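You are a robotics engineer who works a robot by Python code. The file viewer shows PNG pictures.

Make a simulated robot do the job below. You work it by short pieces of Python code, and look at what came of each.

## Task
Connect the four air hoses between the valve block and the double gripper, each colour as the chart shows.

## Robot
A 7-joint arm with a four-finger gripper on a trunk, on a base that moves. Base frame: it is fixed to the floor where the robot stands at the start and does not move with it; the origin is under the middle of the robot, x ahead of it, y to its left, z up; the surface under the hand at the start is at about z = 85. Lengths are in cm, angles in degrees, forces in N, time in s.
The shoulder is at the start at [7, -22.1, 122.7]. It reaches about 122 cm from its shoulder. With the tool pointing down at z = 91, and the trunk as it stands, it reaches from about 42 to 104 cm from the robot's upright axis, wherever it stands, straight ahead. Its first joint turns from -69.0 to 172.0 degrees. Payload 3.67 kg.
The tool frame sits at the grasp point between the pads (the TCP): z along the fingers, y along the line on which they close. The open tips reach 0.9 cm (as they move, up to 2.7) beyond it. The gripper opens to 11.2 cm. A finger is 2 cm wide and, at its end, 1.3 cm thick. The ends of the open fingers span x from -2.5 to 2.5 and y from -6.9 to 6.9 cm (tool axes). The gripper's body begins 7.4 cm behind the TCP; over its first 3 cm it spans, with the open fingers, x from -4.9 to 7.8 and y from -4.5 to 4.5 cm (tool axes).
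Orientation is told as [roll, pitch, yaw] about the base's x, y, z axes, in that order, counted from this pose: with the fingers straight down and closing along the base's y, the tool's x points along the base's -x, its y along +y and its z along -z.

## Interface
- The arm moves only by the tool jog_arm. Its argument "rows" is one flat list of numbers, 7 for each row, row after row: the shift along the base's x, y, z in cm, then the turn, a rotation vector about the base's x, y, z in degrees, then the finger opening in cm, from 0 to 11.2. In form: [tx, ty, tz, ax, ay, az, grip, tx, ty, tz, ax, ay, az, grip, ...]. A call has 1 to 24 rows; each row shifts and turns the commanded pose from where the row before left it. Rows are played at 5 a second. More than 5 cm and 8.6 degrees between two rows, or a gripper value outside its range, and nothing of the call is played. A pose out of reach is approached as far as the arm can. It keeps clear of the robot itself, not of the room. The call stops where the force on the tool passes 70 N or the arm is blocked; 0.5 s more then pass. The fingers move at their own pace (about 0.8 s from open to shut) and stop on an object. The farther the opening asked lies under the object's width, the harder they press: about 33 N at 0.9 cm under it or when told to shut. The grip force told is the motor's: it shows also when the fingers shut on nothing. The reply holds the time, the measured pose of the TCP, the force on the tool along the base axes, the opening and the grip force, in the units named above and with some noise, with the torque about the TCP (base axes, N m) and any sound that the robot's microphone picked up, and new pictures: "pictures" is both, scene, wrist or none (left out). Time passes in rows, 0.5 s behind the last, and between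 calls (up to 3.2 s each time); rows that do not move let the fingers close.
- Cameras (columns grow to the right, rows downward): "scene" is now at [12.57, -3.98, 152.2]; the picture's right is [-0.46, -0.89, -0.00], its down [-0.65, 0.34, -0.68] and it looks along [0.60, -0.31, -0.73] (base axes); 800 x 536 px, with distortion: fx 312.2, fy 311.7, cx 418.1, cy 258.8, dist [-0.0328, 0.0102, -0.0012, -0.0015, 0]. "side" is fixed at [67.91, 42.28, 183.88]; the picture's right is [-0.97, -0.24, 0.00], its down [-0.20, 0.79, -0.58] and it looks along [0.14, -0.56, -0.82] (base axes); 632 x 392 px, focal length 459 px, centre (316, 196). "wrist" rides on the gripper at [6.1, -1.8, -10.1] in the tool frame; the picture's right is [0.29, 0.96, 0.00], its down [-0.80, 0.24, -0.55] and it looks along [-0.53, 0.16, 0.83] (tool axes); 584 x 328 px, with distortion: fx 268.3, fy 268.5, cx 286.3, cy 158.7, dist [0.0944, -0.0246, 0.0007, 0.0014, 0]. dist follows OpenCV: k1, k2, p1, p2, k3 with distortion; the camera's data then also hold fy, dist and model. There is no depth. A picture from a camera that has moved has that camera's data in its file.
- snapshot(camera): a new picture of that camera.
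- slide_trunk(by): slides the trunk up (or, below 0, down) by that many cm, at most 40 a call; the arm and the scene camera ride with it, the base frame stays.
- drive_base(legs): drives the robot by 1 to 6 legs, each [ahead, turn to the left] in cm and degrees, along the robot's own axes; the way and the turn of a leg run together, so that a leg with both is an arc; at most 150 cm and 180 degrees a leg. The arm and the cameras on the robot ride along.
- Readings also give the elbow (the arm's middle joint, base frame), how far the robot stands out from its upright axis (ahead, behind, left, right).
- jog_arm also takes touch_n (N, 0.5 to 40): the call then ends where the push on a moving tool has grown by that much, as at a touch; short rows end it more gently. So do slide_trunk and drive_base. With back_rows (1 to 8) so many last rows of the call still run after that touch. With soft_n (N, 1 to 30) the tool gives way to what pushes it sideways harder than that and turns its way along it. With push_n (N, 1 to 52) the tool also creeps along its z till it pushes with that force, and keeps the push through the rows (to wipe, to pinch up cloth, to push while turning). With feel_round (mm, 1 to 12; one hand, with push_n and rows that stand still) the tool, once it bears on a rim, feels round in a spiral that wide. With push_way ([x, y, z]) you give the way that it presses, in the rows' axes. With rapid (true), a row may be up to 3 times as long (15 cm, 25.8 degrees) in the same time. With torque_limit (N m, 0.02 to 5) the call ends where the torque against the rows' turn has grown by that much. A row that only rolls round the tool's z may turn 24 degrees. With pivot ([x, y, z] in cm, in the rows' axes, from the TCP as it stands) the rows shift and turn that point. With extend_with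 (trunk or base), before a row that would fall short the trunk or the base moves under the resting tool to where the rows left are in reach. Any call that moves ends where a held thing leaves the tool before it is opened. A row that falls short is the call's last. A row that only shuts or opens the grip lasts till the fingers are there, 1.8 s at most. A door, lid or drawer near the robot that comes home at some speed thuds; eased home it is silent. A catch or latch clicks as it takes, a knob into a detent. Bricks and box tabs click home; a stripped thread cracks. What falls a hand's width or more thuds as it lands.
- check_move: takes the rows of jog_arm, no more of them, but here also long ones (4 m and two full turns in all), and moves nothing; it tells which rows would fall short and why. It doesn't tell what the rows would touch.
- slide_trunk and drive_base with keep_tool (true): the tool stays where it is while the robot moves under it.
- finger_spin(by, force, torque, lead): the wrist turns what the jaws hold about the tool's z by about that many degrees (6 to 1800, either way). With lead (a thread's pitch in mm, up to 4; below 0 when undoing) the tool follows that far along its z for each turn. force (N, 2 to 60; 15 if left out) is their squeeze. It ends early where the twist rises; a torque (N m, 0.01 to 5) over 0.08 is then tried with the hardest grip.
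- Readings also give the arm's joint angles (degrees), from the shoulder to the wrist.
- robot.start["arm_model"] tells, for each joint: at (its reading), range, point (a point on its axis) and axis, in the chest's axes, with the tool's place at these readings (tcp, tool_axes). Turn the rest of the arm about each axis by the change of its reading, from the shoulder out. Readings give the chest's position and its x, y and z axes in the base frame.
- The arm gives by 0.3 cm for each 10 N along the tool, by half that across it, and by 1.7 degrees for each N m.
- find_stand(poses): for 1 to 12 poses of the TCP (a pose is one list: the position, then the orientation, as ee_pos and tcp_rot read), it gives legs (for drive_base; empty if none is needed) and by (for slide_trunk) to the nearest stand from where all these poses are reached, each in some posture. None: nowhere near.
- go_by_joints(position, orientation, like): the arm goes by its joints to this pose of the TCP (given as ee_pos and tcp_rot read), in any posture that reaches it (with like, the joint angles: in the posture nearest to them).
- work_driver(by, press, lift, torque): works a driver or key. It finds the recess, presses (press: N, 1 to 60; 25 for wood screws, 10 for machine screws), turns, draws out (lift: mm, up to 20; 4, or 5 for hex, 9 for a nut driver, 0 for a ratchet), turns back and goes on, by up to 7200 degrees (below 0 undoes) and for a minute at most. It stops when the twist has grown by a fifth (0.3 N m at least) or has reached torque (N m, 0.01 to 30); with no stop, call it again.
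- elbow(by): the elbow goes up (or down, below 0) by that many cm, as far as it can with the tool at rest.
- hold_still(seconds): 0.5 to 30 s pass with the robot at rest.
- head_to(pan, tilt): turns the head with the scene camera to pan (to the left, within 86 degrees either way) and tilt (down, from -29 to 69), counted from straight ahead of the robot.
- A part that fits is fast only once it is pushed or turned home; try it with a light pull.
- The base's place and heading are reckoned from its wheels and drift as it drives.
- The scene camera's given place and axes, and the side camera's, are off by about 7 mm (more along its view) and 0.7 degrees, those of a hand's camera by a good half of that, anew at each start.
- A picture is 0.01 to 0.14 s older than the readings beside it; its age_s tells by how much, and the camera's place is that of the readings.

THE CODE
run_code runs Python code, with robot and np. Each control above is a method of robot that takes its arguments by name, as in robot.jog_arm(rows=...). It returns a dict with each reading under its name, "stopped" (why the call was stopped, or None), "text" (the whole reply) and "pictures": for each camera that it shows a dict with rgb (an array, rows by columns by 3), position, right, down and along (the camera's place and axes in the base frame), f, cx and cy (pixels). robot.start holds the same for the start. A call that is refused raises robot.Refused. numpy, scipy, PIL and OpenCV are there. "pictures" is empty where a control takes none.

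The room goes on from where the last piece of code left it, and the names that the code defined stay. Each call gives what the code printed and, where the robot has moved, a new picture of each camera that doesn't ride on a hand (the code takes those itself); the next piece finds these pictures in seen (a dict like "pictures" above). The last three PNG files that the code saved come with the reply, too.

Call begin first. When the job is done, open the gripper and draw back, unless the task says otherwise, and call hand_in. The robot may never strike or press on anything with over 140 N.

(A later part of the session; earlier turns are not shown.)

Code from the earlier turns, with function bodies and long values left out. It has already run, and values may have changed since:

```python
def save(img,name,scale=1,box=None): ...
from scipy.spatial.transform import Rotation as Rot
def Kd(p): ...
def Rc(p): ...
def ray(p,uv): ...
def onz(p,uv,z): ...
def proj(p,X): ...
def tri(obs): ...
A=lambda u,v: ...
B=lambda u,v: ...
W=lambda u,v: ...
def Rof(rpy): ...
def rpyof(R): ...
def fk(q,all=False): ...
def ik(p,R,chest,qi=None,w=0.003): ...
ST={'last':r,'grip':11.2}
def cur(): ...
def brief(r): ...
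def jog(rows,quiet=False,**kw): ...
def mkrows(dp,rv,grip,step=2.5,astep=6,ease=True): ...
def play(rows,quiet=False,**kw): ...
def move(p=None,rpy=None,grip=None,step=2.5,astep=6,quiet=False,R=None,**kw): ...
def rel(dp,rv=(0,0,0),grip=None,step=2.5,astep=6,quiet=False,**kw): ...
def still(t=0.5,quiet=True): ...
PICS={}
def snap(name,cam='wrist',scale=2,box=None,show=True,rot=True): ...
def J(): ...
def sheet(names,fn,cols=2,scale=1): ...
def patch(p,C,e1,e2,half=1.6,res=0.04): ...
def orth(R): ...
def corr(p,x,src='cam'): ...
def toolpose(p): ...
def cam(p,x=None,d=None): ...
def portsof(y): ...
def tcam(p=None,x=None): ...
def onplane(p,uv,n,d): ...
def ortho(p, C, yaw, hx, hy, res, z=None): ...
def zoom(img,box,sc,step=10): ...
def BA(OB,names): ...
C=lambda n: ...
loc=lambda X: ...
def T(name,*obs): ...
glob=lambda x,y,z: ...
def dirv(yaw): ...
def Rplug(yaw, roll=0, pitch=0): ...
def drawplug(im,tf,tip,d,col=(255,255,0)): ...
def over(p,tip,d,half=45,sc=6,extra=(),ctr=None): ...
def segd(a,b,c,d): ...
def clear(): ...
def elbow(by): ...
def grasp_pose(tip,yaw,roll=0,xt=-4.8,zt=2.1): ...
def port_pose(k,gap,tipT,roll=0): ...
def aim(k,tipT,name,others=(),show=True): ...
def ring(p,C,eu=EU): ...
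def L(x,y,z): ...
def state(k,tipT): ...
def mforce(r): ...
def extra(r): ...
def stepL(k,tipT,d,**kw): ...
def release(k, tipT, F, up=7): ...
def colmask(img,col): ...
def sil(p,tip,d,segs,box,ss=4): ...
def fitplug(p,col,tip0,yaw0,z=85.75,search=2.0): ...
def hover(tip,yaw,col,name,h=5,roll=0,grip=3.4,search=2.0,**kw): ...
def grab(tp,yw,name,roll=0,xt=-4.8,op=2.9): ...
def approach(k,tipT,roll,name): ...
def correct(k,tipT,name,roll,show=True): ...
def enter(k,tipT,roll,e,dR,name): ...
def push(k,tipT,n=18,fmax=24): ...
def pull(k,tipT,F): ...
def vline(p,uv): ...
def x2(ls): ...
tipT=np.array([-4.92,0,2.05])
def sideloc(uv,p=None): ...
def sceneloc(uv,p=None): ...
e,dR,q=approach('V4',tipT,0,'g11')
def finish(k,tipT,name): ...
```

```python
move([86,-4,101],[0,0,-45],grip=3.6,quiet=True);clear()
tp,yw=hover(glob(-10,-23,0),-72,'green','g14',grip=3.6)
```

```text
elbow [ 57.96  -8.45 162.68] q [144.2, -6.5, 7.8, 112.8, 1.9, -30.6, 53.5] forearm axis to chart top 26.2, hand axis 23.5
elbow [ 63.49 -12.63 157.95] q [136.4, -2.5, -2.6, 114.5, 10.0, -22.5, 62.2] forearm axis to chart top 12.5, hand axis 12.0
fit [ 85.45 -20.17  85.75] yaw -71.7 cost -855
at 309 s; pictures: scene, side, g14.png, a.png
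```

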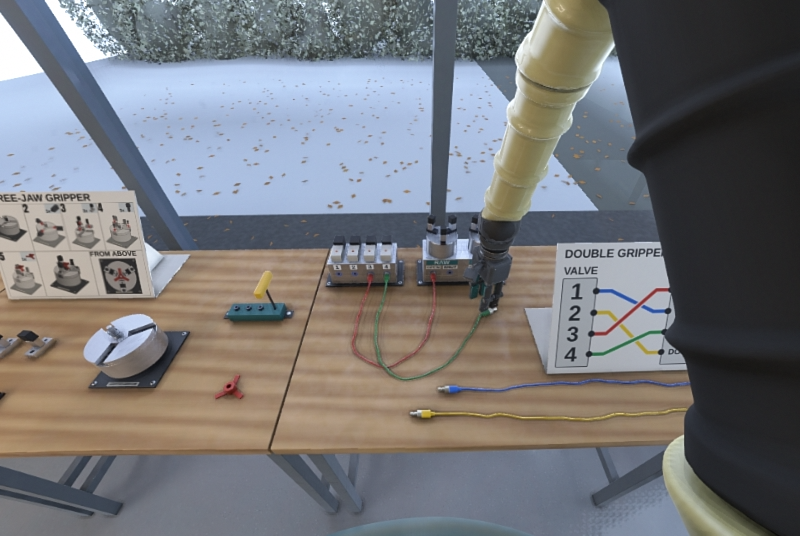

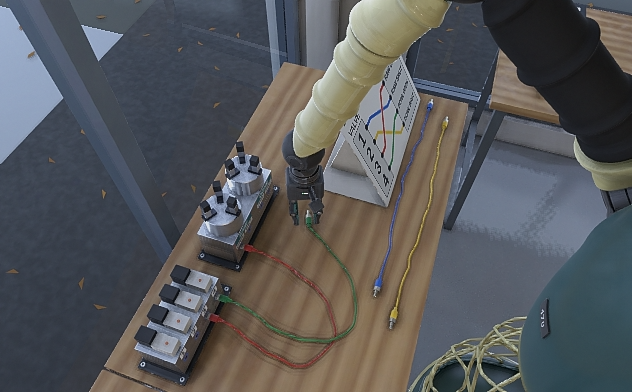

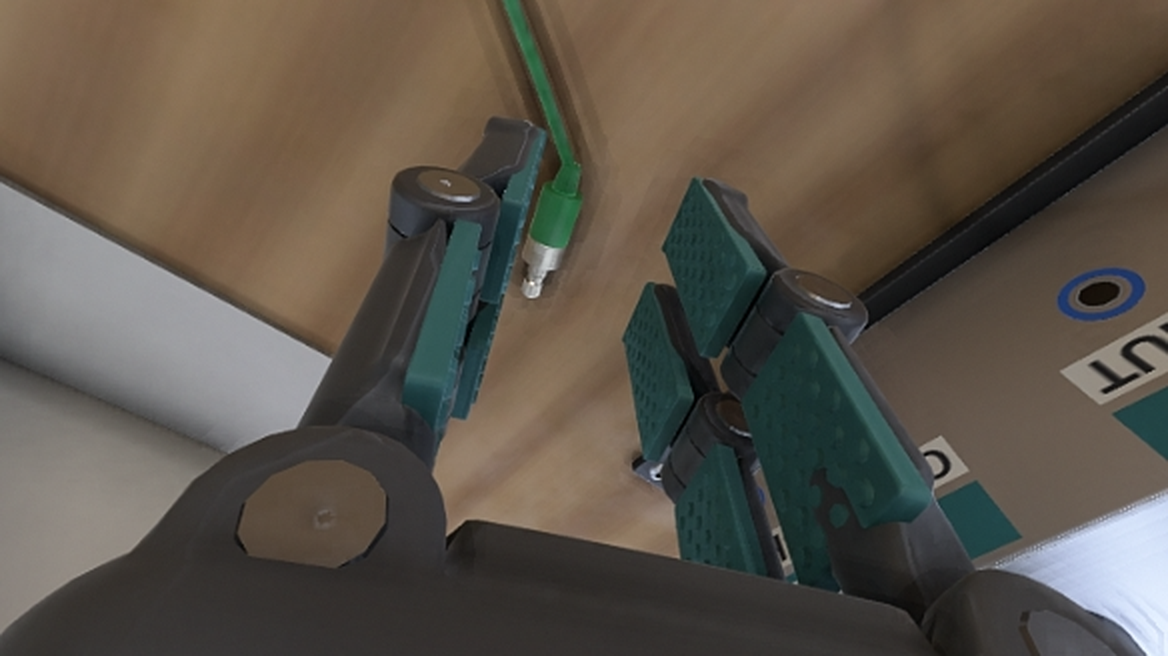

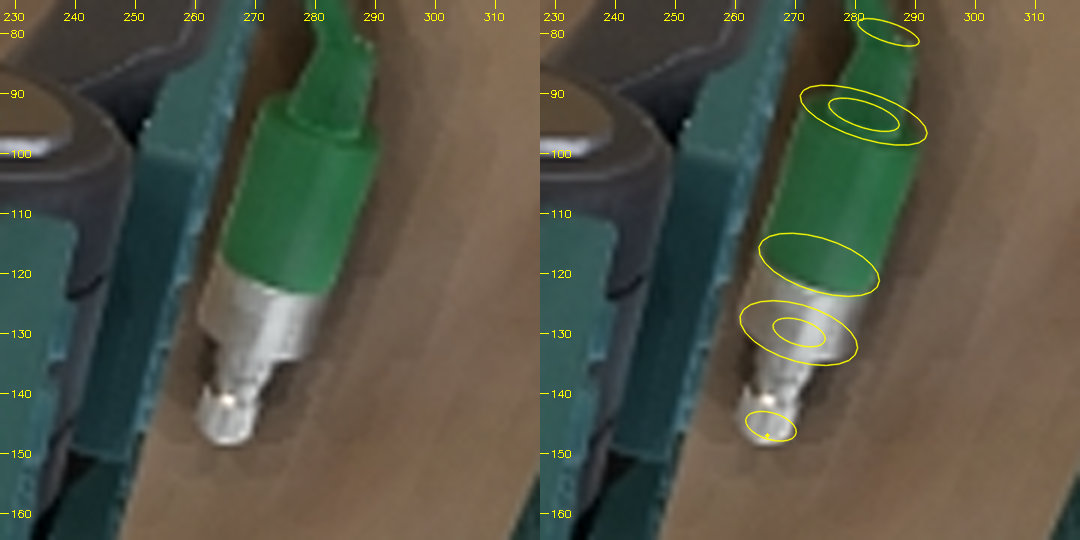

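```python
def grab2(tp,yw,dyaw,name,op=3.6,**kw):
    tp2=tp-dirv(yw)*3.3+dirv(yw+dyaw)*3.3
    p,est=grab(tp2,yw+dyaw,name,op=op,**kw);clear()
    rel([0,0,3],step=0.6,quiet=True)
    p2=snap(name+'b',show=False)
    tipT=np.array([est[0],0,est[2]])
    save(np.vstack([over(tcam(p),tipT,[-1,0,0]),over(tcam(p2),tipT,[-1,0,0])]),'a.png')
    return tipT
tipT=grab2(tp,yw,11,'g15')
```

```text
t 312.9 pos [83.67, -15.63, 87.77] rot [0.3, 0.2, -60.8] F [0.4, 0.3, -0.1] T [0.02, -0.02, -0.03] w 3.56 gf 0.1 stop None
   >> joints allow a turn about the tool's z of: [120.0, -290.0]
t 314.7 pos [83.53, -15.63, 87.85] rot [0.3, 0.2, -60.8] F [0.4, 0.4, 0.0] T [0.0, 0.01, 0.02] w 1.38 gf 30.8 stop None
   >> mean force: [0.08, 0.01, 0.17]
   >> joints allow a turn about the tool's z of: [120.0, -290.0]
tip in tool by table fit [-4.91  0.08  2.1 ]
elbow [ 66.21 -14.74 155.09] q [131.9, -0.5, -1.2, 115.1, 5.4, -16.7, 55.2] forearm axis to chart top 11.5, hand axis 11.7
at 317 s; pictures: scene, side, a.png
```

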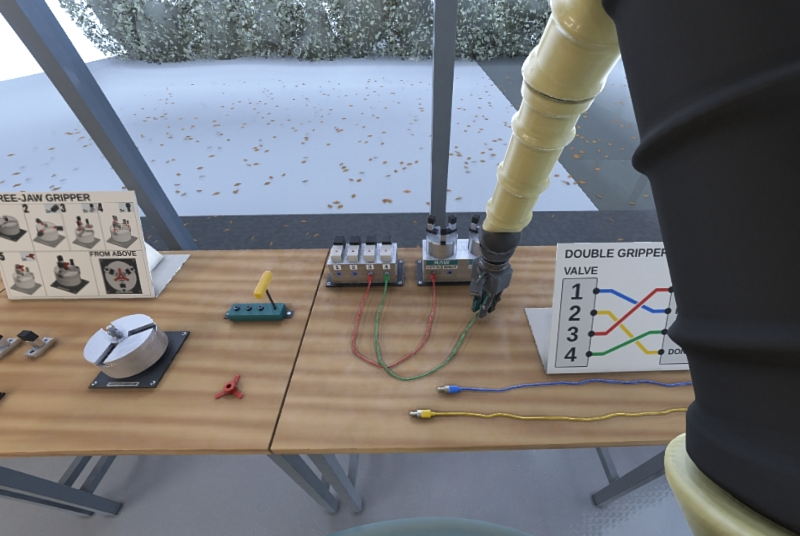

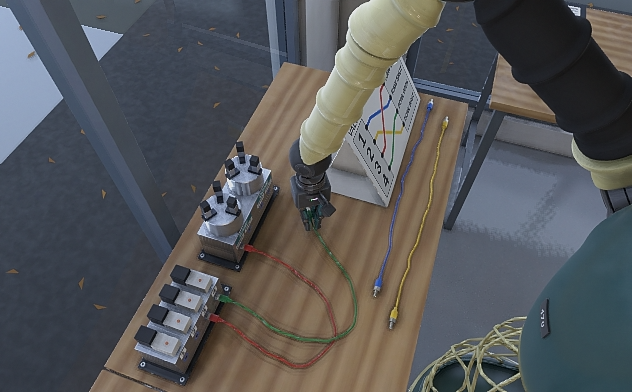

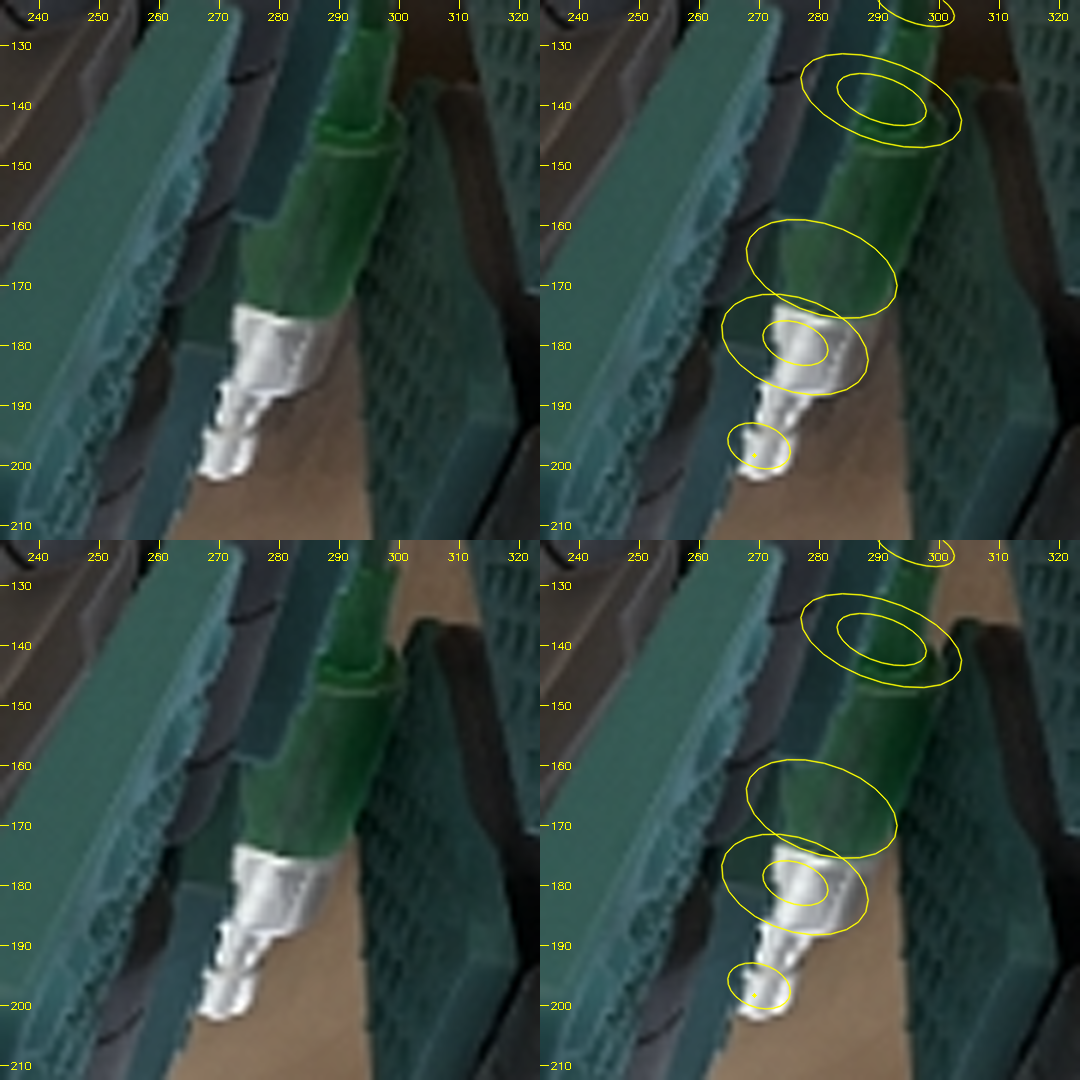

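```python
tipT=np.array([-4.98,0,2.1])
rel([0,0.5,2],step=1,quiet=True)
e,dR,q=approach('DO',tipT,-12,'g16')
save(PICS['g16']['rgb'],'a.png',2)
if q>0.7 and np.hypot(e[1],e[2])<0.5:
    o=enter('DO',tipT,-12,e,dR,'g17')
```

```text
elbow [ 65.84 -10.66 154.88] q [132.1, -4.8, 1.0, 105.9, -19.9, -29.4, 26.8] forearm axis to chart top 18.8, hand axis 18.2
DO ring shift [-0.03 -0.06] r 0.16 q 0.83
tip - port (loc) [-1.39  0.09  0.22] rpy [-12.13  -0.17  -4.84]
tip - seen ring [-1.39  0.07  0.17] q 0.83 rot err [ 0.14  0.16 -0.34]
DO ring shift [ 0.02 -0.01] r 0.16 q 0.82
tip - port (loc) [-0.73  0.01 -0.02] rpy [-11.92  -0.05  -5.21]
tip - seen ring [-0.73  0.03 -0.04] q 0.82 rot err [-0.07  0.06  0.03]
t 330.0 pos [92.08, -15.62, 91.6] rot [-11.9, -0.2, -5.2] F [1.5, 0.1, 0.4] T [0.0, -0.02, 0.01] w 1.34 gf 30.6 stop stopped in row 14: the force on the tool changed by as much as was asked; the commanded pose now lies on the row's line, as far along as the tool got
   >> joints allow a turn about the tool's z of: [90.0, -230.0]
   >> stopped in row 14: the force on the tool changed by as much as was asked; the commanded pose now lies on the row's line, as far along as the tool got
   depth/lat/z [ 0.67 -0.07  0.02] ['mean force: [2.61, 0.57, 0.71]'] T [-0.01, -0.09, 0.02] w 1.34 rot [-11.9, -0.2, -5.0]
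DO ring shift [ 0.03 -0.07] r 0.15 q 0.61
tip - port (loc) [ 0.74 -0.02 -0.06] rpy [-11.9   -0.21  -5.04]
at 331 s; pictures: scene, side, g16.png, a.png, g17.png
```

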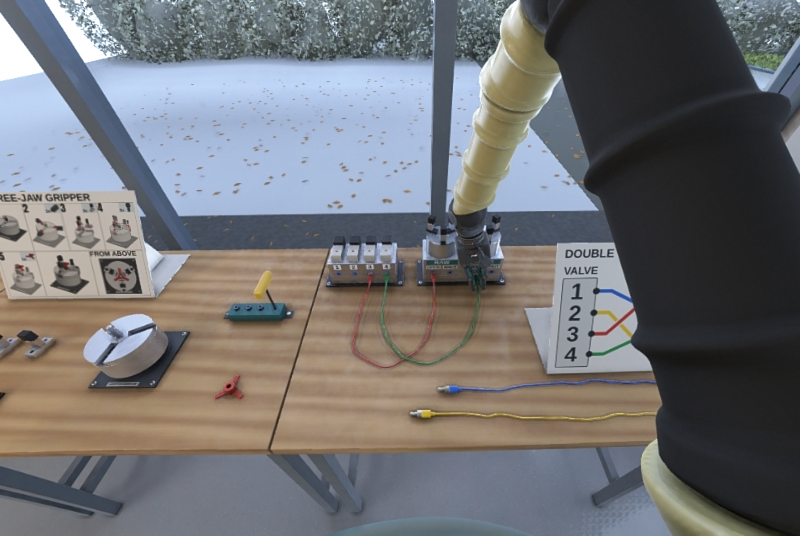

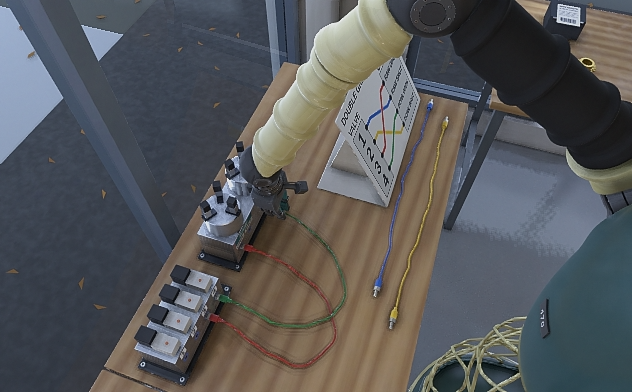

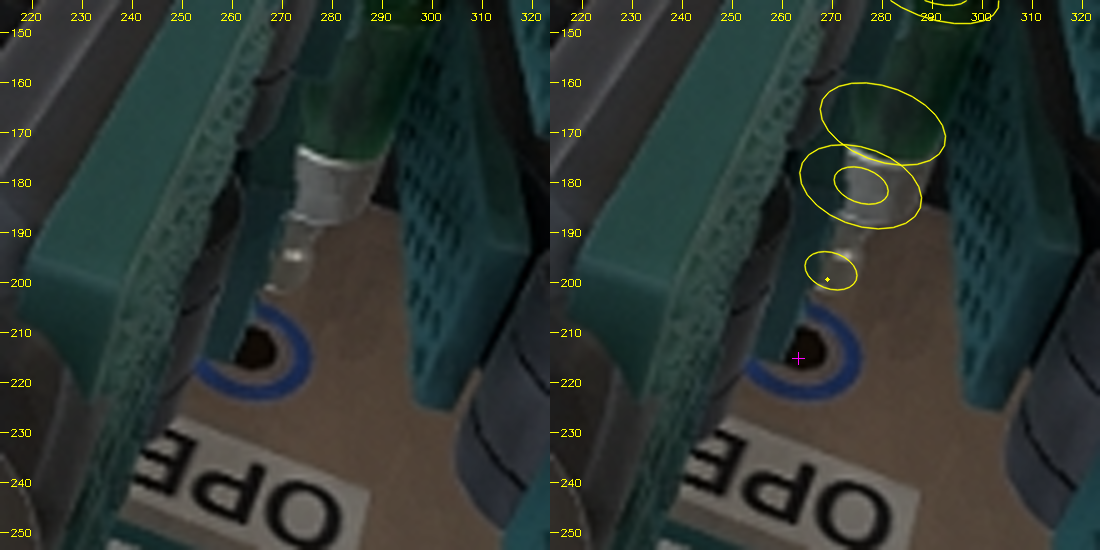

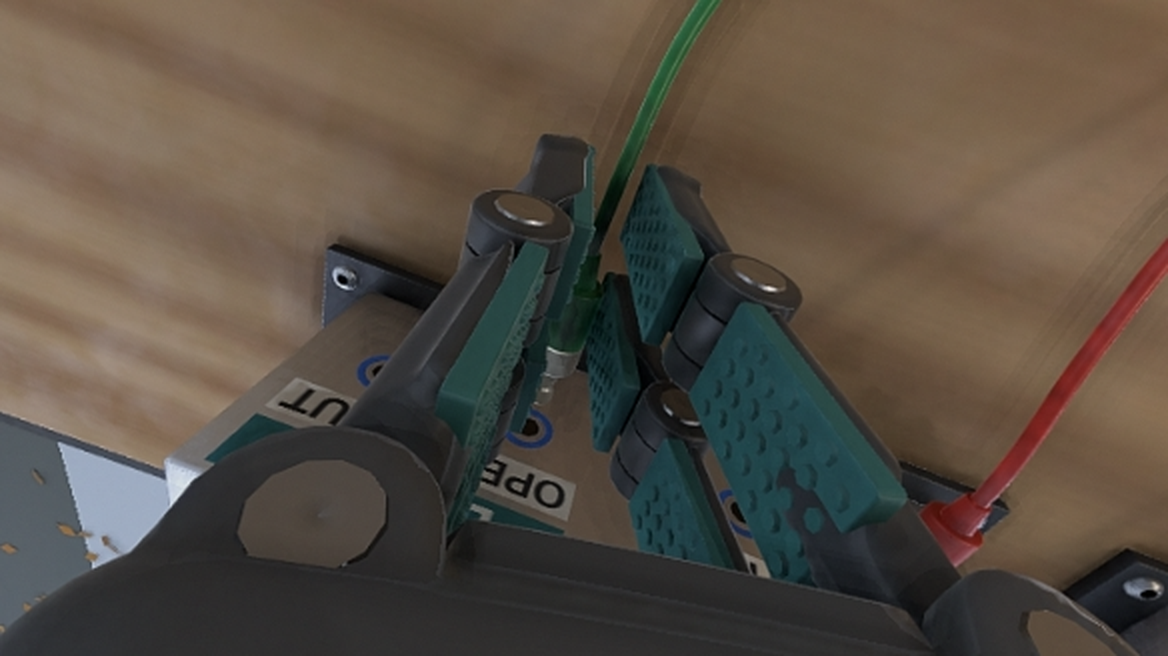

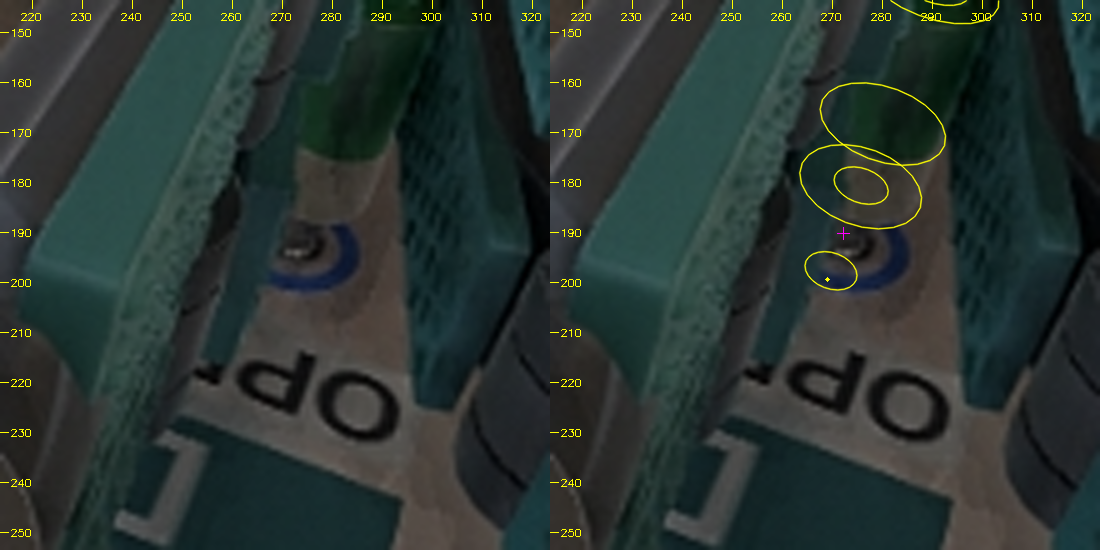

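```python
done=finish('DO',tipT,'g18')
if done:
    move([82,-6,103],[0,0,10],quiet=True);clear()
    move([70,-4,103],[0,0,85],grip=3.0,quiet=True);clear()
    tp,yw=hover([64.8,-1.0],85,'blue','b1',grip=3.0)
```

```text
tip [ 0.67 -0.07  0.02] F [2.58 0.65 0.54] T [0.01, -0.08, 0.0] rot [-11.9, -0.2, -5.0] w 1.34 []
tip [ 0.67 -0.08  0.03] F [-0.11  1.3  -0.82] T [0.06, 0.03, 0.07] rot [-11.8, 0.0, -5.1] w 1.34 []
tip [ 0.68 -0.08  0.03] F [-3.46 -0.72  0.5 ] T [-0.03, 0.03, -0.06] rot [-11.9, 0.0, -5.4] w 1.34 []
tip [ 1.03  0.01 -0.12] F [-3.63  2.07  0.67] T [0.04, 0.01, 0.12] rot [-11.8, 0.0, -5.1] w 1.34 []
tip [ 1.07  0.03 -0.12] F [-4.91  1.54 -0.77] T [0.05, 0.14, 0.05] rot [-11.8, 0.3, -5.0] w 1.34 []
tip [ 1.    0.1  -0.03] F [-7.57  1.26 -0.83] T [0.02, 0.16, 0.02] rot [-11.9, 0.4, -5.2] w 1.34 []
tip [ 1.14 -0.   -0.02] F [-10.72   1.53   1.04] T [0.03, 0.15, 0.02] rot [-11.9, 0.4, -5.2] w 1.34 []
tip [ 1.11  0.04 -0.06] F [-12.54   1.24   1.37] T [0.04, 0.18, 0.01] rot [-11.9, 0.5, -5.3] w 1.34 []
tip [ 1.13 -0.   -0.05] F [-15.59  -0.31   1.08] T [0.0, 0.26, -0.09] rot [-12.0, 0.6, -5.5] w 1.34 []
tip [ 1.42  0.06 -0.01] F [-12.56  -0.52   0.5 ] T [0.0, 0.22, -0.11] rot [-12.0, 0.5, -5.5] w 1.34 []
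tip [ 1.62  0.16 -0.06] F [-11.71   0.57   0.63] T [0.07, 0.24, -0.02] rot [-11.8, 0.5, -5.4] w 1.34 ['heard: snap']
tip [ 1.64  0.16 -0.06] F [-17.1   -0.86   1.27] T [0.04, 0.25, -0.03] rot [-12.0, 0.5, -5.4] w 1.34 []
snapped True
tip [ 1.64  0.16 -0.06] F [ 0.5  -2.2  -0.08] T [0.01, 0.0, -0.09] rot [-12.0, -0.1, -5.4] w 1.34 []
tip [ 1.56  0.01 -0.12] F [ 4.98 -2.48  0.16] T [-0.07, -0.09, -0.04] rot [-12.0, -0.3, -5.5] w 1.34 []
tip [ 1.56  0.03 -0.11] F [10.57 -2.21 -0.3 ] T [-0.06, -0.2, -0.03] rot [-12.0, -0.5, -5.3] w 1.34 []
DO ring shift [-0.01  0.02] r -0.15 q 0.41
tip - port (loc) [ 1.58 -0.01 -0.09] rpy [-11.99  -0.53  -5.3 ]
tip [1.56 0.05 0.01] F [-10.25  -1.25   0.35] T [-0.03, 0.21, -0.08] rot [-12.0, 0.4, -5.5] w 1.34 []
tip [1.57 0.07 0.02] F [-3.46 -2.18  0.77] T [-0.04, 0.04, -0.09] rot [-12.0, 0.1, -5.3] w 1.34 []
t 351.4 pos [90.84, -13.85, 98.42] rot [-12.0, 0.1, -5.3] F [-0.5, 0.5, -0.6] T [0.02, -0.02, -0.02] w 2.75 gf 0.0 stop None
   >> joints allow a turn about the tool's z of: [60.0, -230.0]
released
elbow [ 56.48 -16.55 164.19] q [146.8, 2.8, 13.1, 118.4, -19.0, -30.8, 15.8] forearm axis to chart top 25.2, hand axis 21.3
elbow [ 54.16 -25.78 164.7 ] q [149.2, 13.6, 24.0, 133.0, -47.9, -32.1, -26.6] forearm axis to chart top 29.0, hand axis 25.5
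elbow [ 58.76 -10.98 162.24] q [143.6, -3.3, 12.3, 140.5, -57.3, -5.1, -15.9] forearm axis to chart top 27.1, hand axis 26.9
fit [65.01 -1.08 85.75] yaw 84.1 cost -840
at 359 s; pictures: scene, side, g18.png, b1.png, a.png
```

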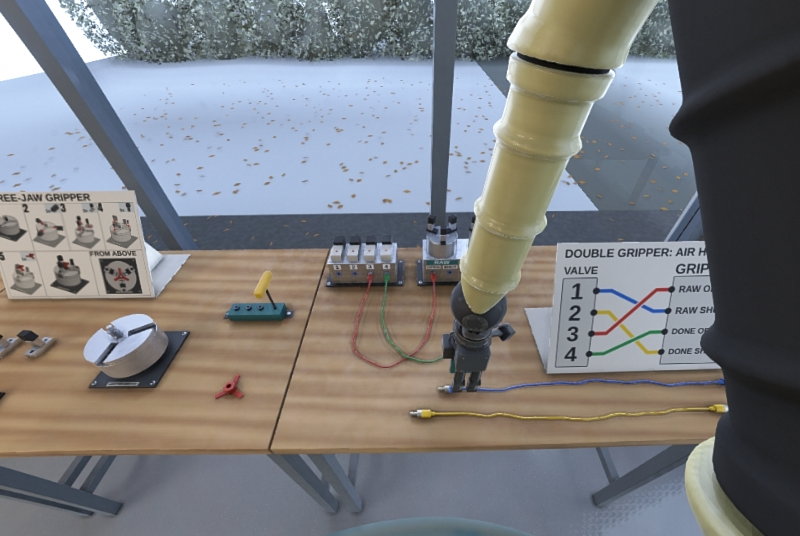

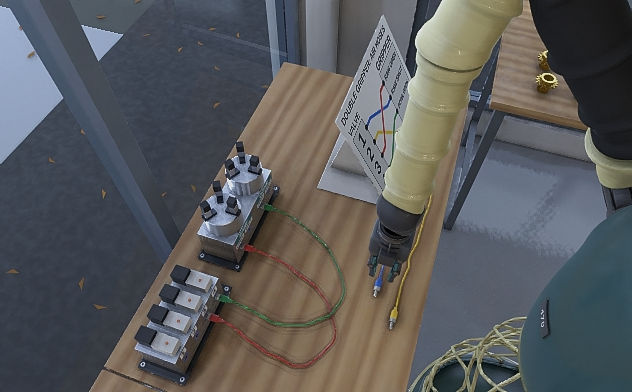

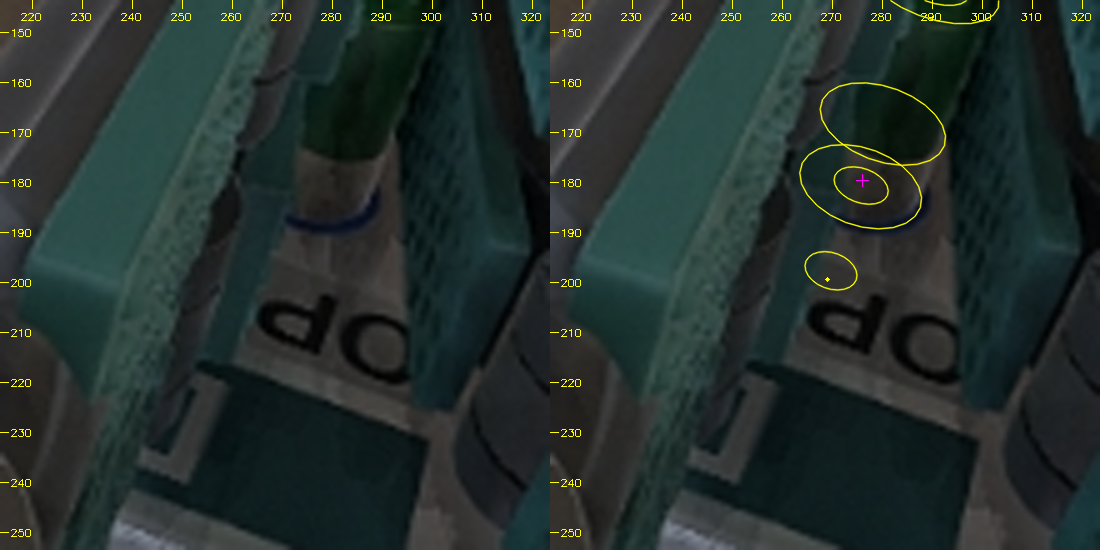

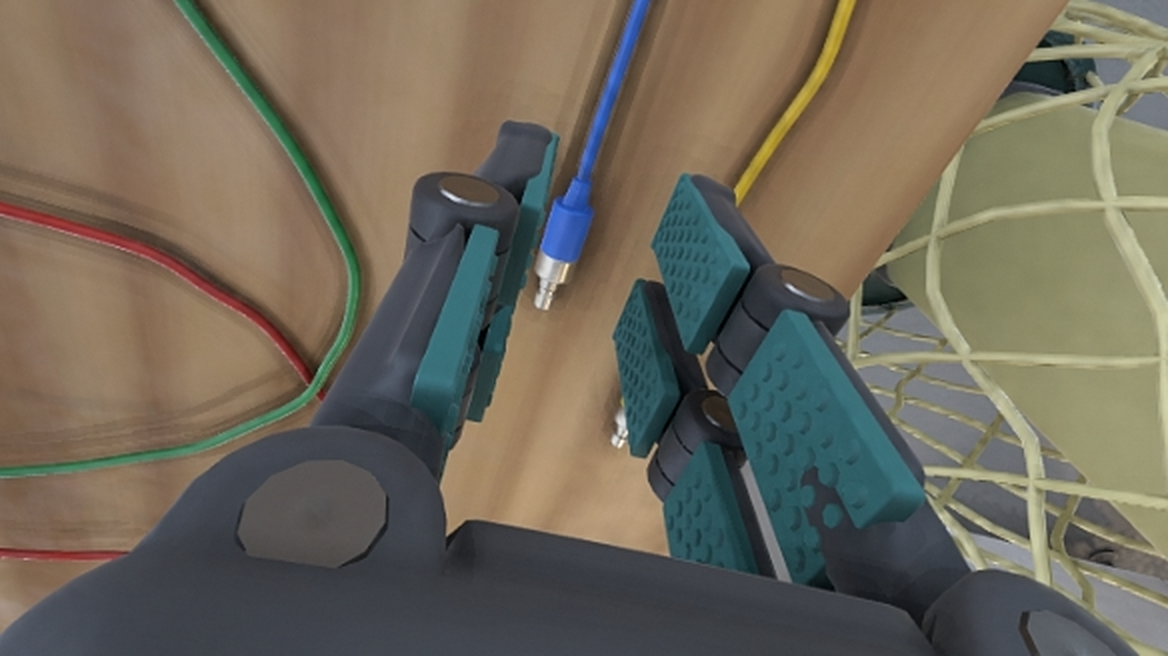

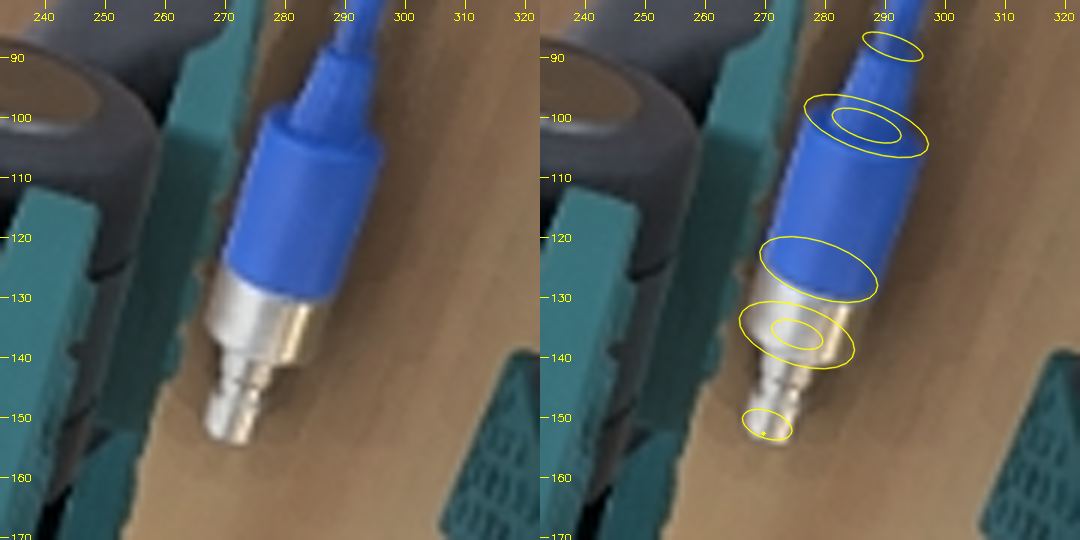

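```python
g,R=grasp_pose(tp,yw,0,zt=2.15);p0,R_=cur()
rows=mkrows(g-p0,Rot.from_matrix(R@R_.T).as_rotvec(degrees=True),2.9,step=0.5)
print(robot.check_move(rows=[float(x) for x in np.ravel(rows)])['text'])
r=robot.slide_trunk(by=-8,keep_tool=True);ST['last']=r;brief(r);clear();print(r['chest position'])
```

```text
every row is in reach
t 360.6 pos [64.36, -5.95, 92.88] rot [-0.2, -0.4, 84.9] F [0.2, -0.3, 0.1] T [0.04, 0.03, 0.0] w 2.99 gf 0.0 stop None
elbow [ 52.5  -22.99 158.36] q [151.4, 10.1, 19.3, 141.4, -53.9, -21.8, -20.5] forearm axis to chart top 27.1, hand axis 26.9
[18.09, 7.24, 115.09]
at 361 s; pictures: scene, side
```

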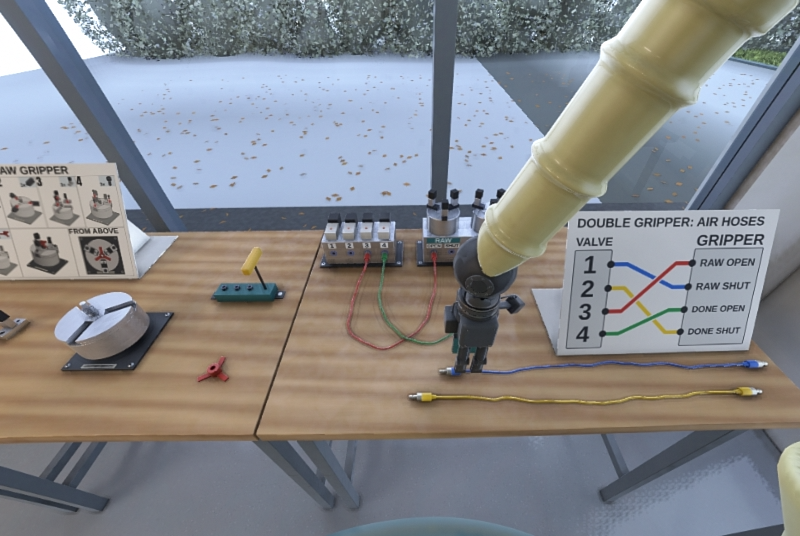

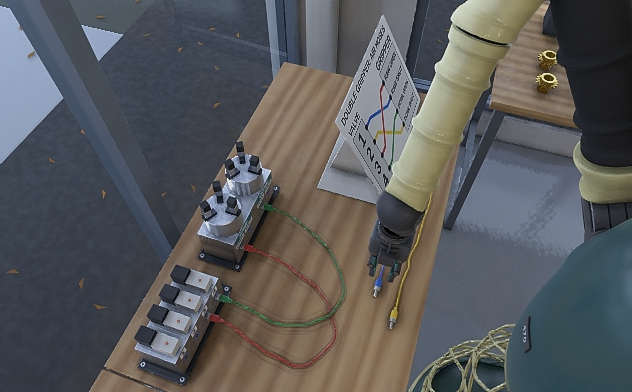

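```python
tipT=grab2(tp,yw,0,'b2',op=2.8)
if 1.2<ST['last']['gripper_width']<1.6:
    move(glob(-34,5,102),[0,0,85],step=1.2,quiet=True);clear()
    move(glob(-33.5,27,118),[0,0,85],step=1.2);clear()
```

```text
t 363.9 pos [64.61, -5.66, 88.05] rot [0.3, 0.0, 83.9] F [-0.6, -0.3, -0.6] T [-0.05, -0.02, -0.01] w 2.78 gf 0.0 stop None
   >> joints allow a turn about the tool's z of: [200.0, -170.0]
t 365.8 pos [64.56, -5.74, 88.03] rot [0.3, -0.1, 83.9] F [-0.1, 0.3, 0.2] T [0.0, -0.01, 0.04] w 1.39 gf 31.0 stop None
   >> mean force: [-0.27, -0.22, 0.34]
   >> joints allow a turn about the tool's z of: [200.0, -170.0]
tip in tool by table fit [-4.75  0.02  2.23]
elbow [ 56.68 -17.14 156.46] q [146.4, 3.7, 16.3, 140.4, -56.3, -14.3, -16.8] forearm axis to chart top 26.6, hand axis 26.9
elbow [ 50.99 -18.23 160.19] q [153.5, 6.4, 41.7, 131.5, -37.2, -38.2, -17.1] forearm axis to chart top 41.8, hand axis 40.6
t 377.4 pos [67.26, 31.97, 118.25] rot [-0.3, -0.3, 84.9] F [0.1, 0.0, -0.3] T [0.01, 0.02, -0.01] w 1.39 gf 30.6 stop None
   >> joints allow a turn about the tool's z of: [60.0, -190.0]
elbow [ 49.61  -8.09 160.48] q [153.8, -4.1, 58.9, 103.1, -23.4, -61.1, -16.5] forearm axis to chart top 59.0, hand axis 61.0
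at 378 s; pictures: scene, side, a.png
```

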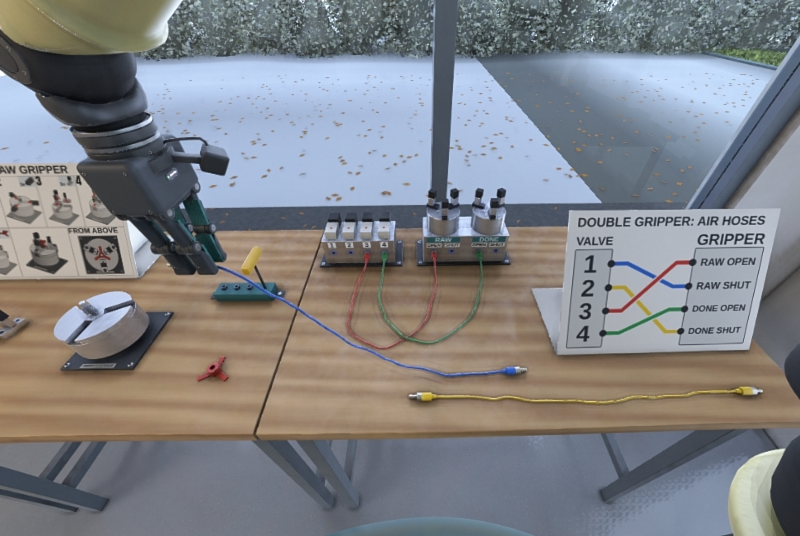

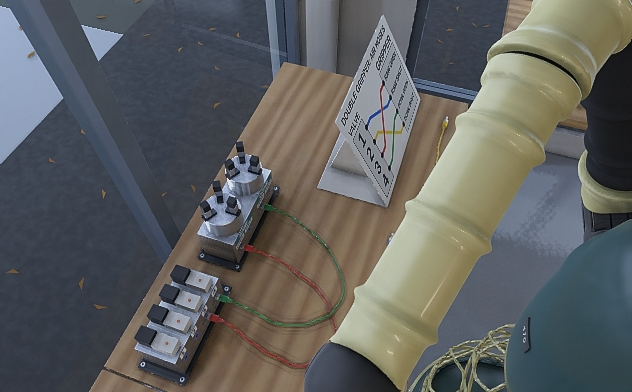

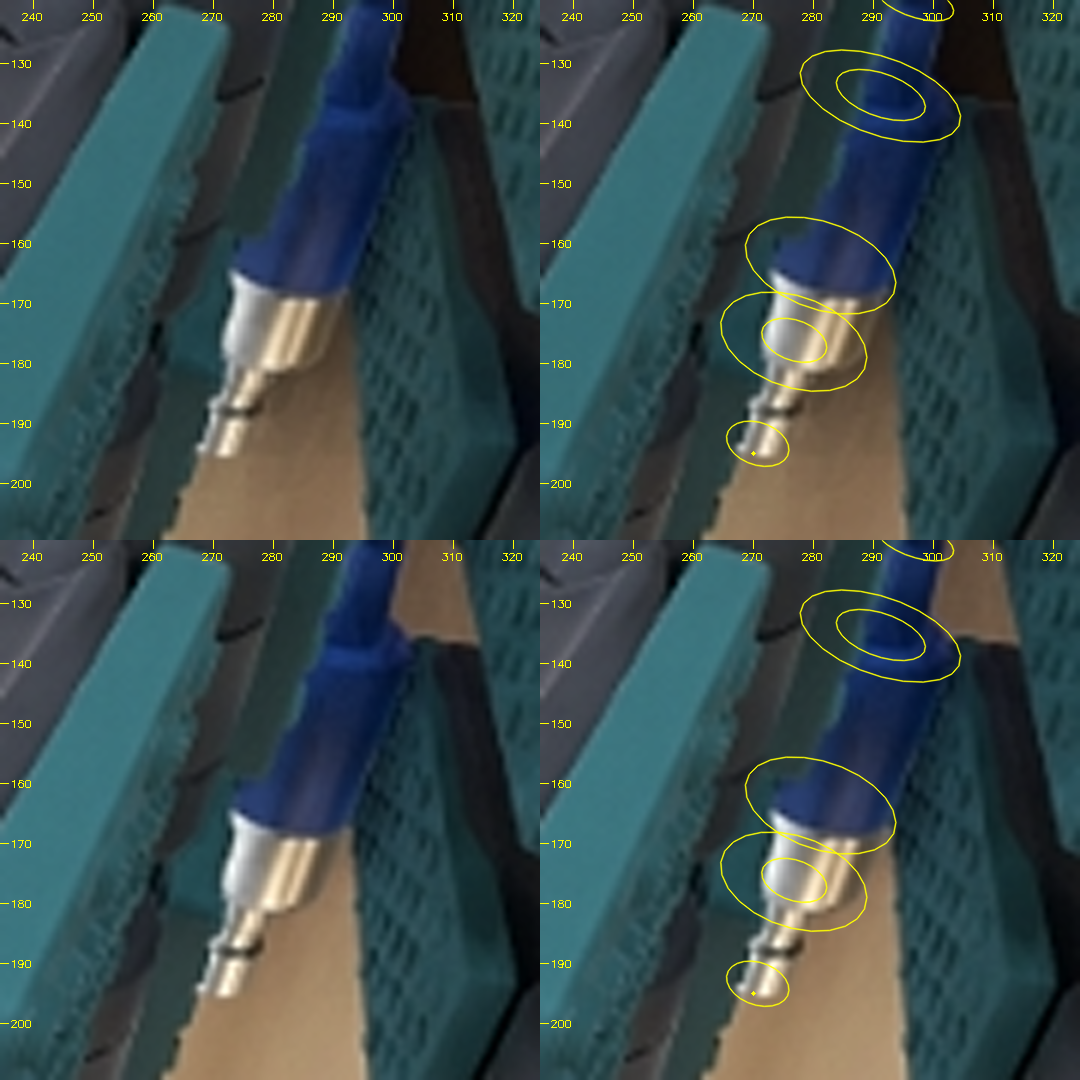

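```python
tipT=np.array([-4.64,0,2.26])
move(glob(-28,24,106),[0,0,40],step=1.0,astep=4,quiet=True)
move(glob(-16,21,97),[0,0,-5],step=1.0,astep=4,quiet=True);clear()
e,dR,q=approach('V1',tipT,0,'b3')
save(PICS['b3']['rgb'],'a.png',2)
if q>0.7 and np.hypot(e[1],e[2])<0.5:
    o=enter('V1',tipT,0,e,dR,'b4')
```

```text
elbow [ 59.14  -0.56 151.59] q [140.7, -13.7, 33.7, 98.0, -16.9, -43.4, 52.0] forearm axis to chart top 46.6, hand axis 51.5
elbow [ 65.93  -1.15 144.61] q [129.8, -13.4, 28.9, 85.1, -19.4, -46.6, 47.4] forearm axis to chart top 41.3, hand axis 51.6
V1 ring shift [-0.04  0.08] r 0.17 q 0.81
tip - port (loc) [-1.25 -0.13  0.1 ] rpy [-0.09  0.08 -5.18]
tip - seen ring [-1.25 -0.18  0.18] q 0.81 rot err [ 0.08 -0.09  0.  ]
V1 ring shift [-0.08  0.15] r 0.16 q 0.89
tip - port (loc) [-1.01  0.09 -0.05] rpy [ 0.47  0.12 -5.1 ]
tip - seen ring [-1.01  0.01  0.1 ] q 0.89 rot err [-0.48 -0.08 -0.08]
t 396.3 pos [95.24, 23.04, 91.66] rot [0.4, 0.2, -5.1] F [-2.6, 1.1, 0.2] T [0.0, 0.05, 0.04] w 1.39 gf 30.3 stop stopped in row 9: the force on the tool changed by as much as was asked; the commanded pose now lies on the row's line, as far along as the tool got
   >> joints allow a turn about the tool's z of: [30.0, -240.0]
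   >> stopped in row 9: the force on the tool changed by as much as was asked; the commanded pose now lies on the row's line, as far along as the tool got
   depth/lat/z [-0.06  0.24 -0.11] ['mean force: [-1.68, 0.45, -0.2]'] T [-0.01, 0.02, 0.02] w 1.39 rot [0.4, 0.2, -5.1]
V1 ring shift [-0.07 -0.01] r 0.17 q 0.72
tip - port (loc) [-0.08  0.19 -0.17] rpy [ 0.44  0.25 -5.07]
at 397 s; pictures: scene, side, b3.png, a.png, b4.png
```

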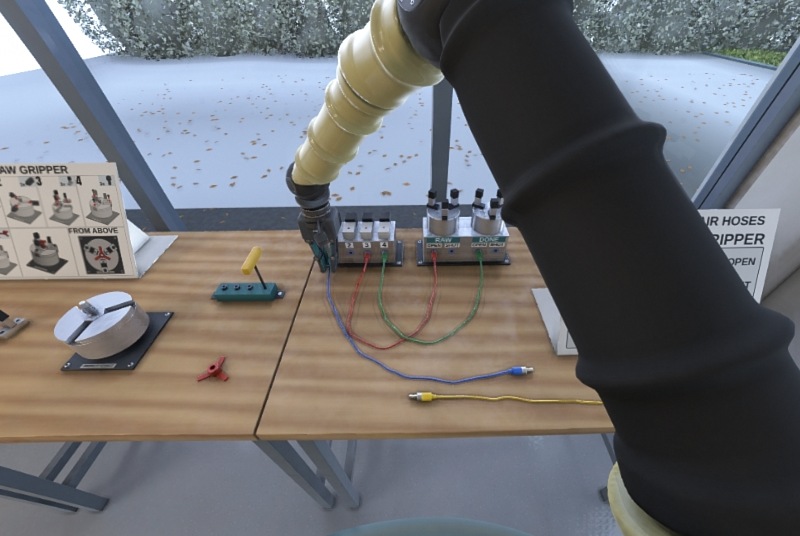

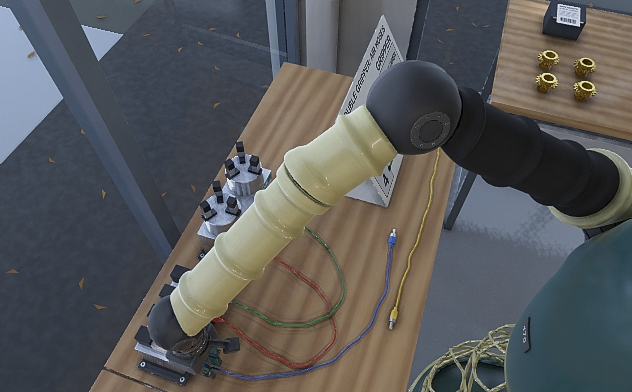

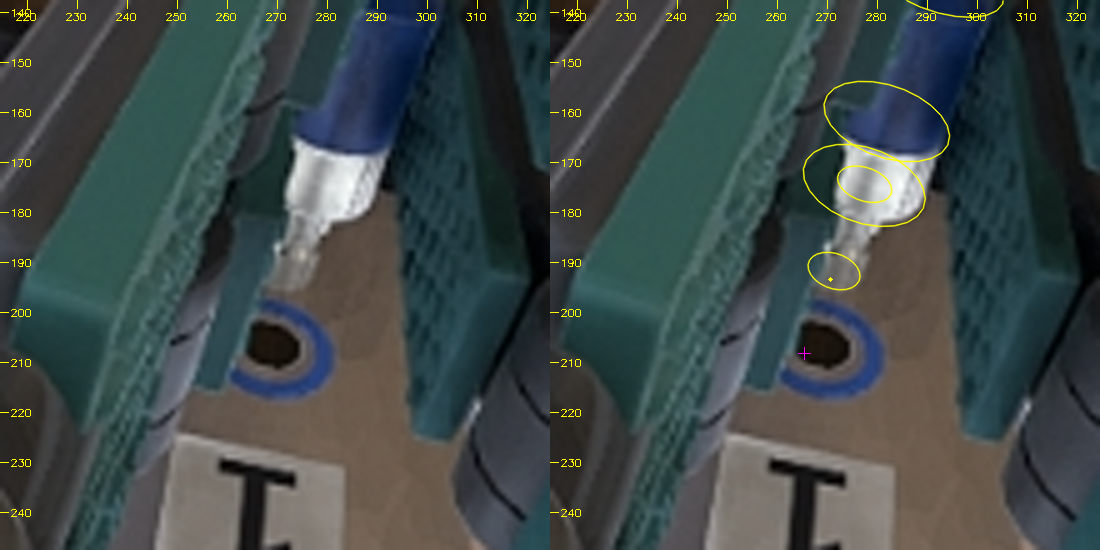

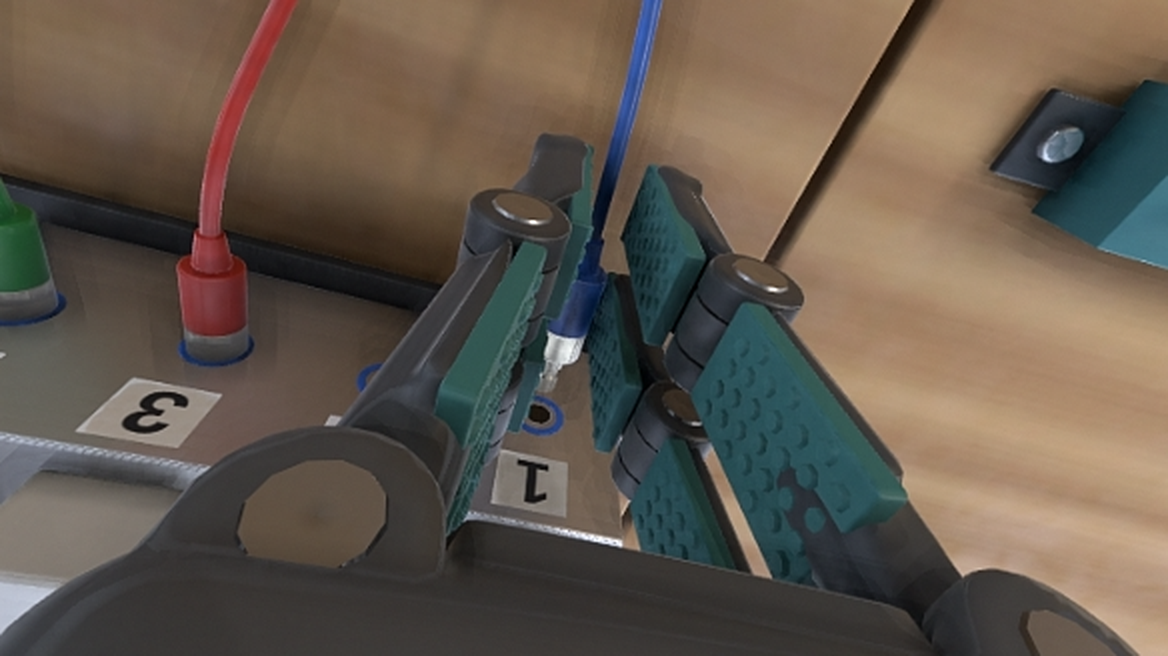

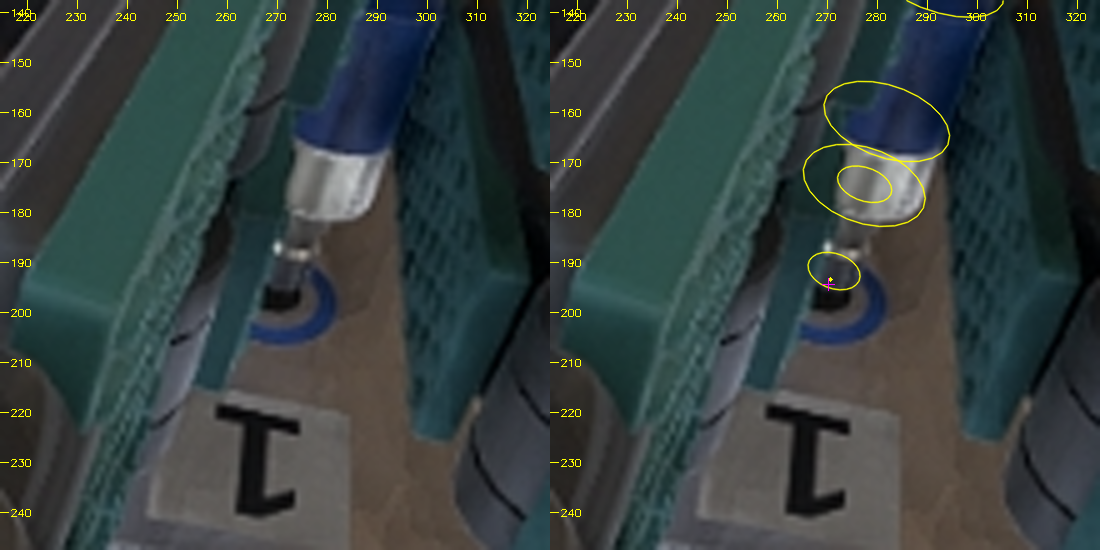

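```python
rel(L(-0.35,0,0),quiet=True)
rel(L(0,-0.11,0.22),quiet=True)
e,dR,q=correct('V1',tipT,'b5',0)
r=rel(L(1.5,0,0),step=0.1,touch_n=5,quiet=True)
state('V1',tipT)
o=aim('V1',tipT,'b6')
```

```text
V1 ring shift [-0.11  0.13] r 0.16 q 0.77
tip - port (loc) [-0.48  0.1  -0.02] rpy [ 0.39  0.24 -5.12]
tip - seen ring [-0.48 -0.01  0.11] q 0.77 rot err [-0.41 -0.2  -0.06]
t 401.7 pos [95.8, 22.82, 91.84] rot [0.5, 0.0, -5.2] F [2.4, 1.4, 0.1] T [0.06, -0.07, 0.07] w 1.39 gf 30.4 stop stopped in row 12: the force on the tool changed by as much as was asked; the commanded pose now lies on the row's line, as far along as the tool got
   >> joints allow a turn about the tool's z of: [30.0, -240.0]
   >> stopped in row 12: the force on the tool changed by as much as was asked; the commanded pose now lies on the row's line, as far along as the tool got
   depth/lat/z [0.53 0.06 0.08] ['mean force: [2.28, 1.11, 0.02]'] T [-0.01, -0.06, 0.08] w 1.39 rot [0.5, 0.0, -5.2]
V1 ring shift [-0.09  0.12] r 0.16 q 0.65
tip - port (loc) [0.48 0.07 0.06] rpy [ 0.49  0.03 -5.14]
at 403 s; pictures: scene, side, b5.png, b6.png
```

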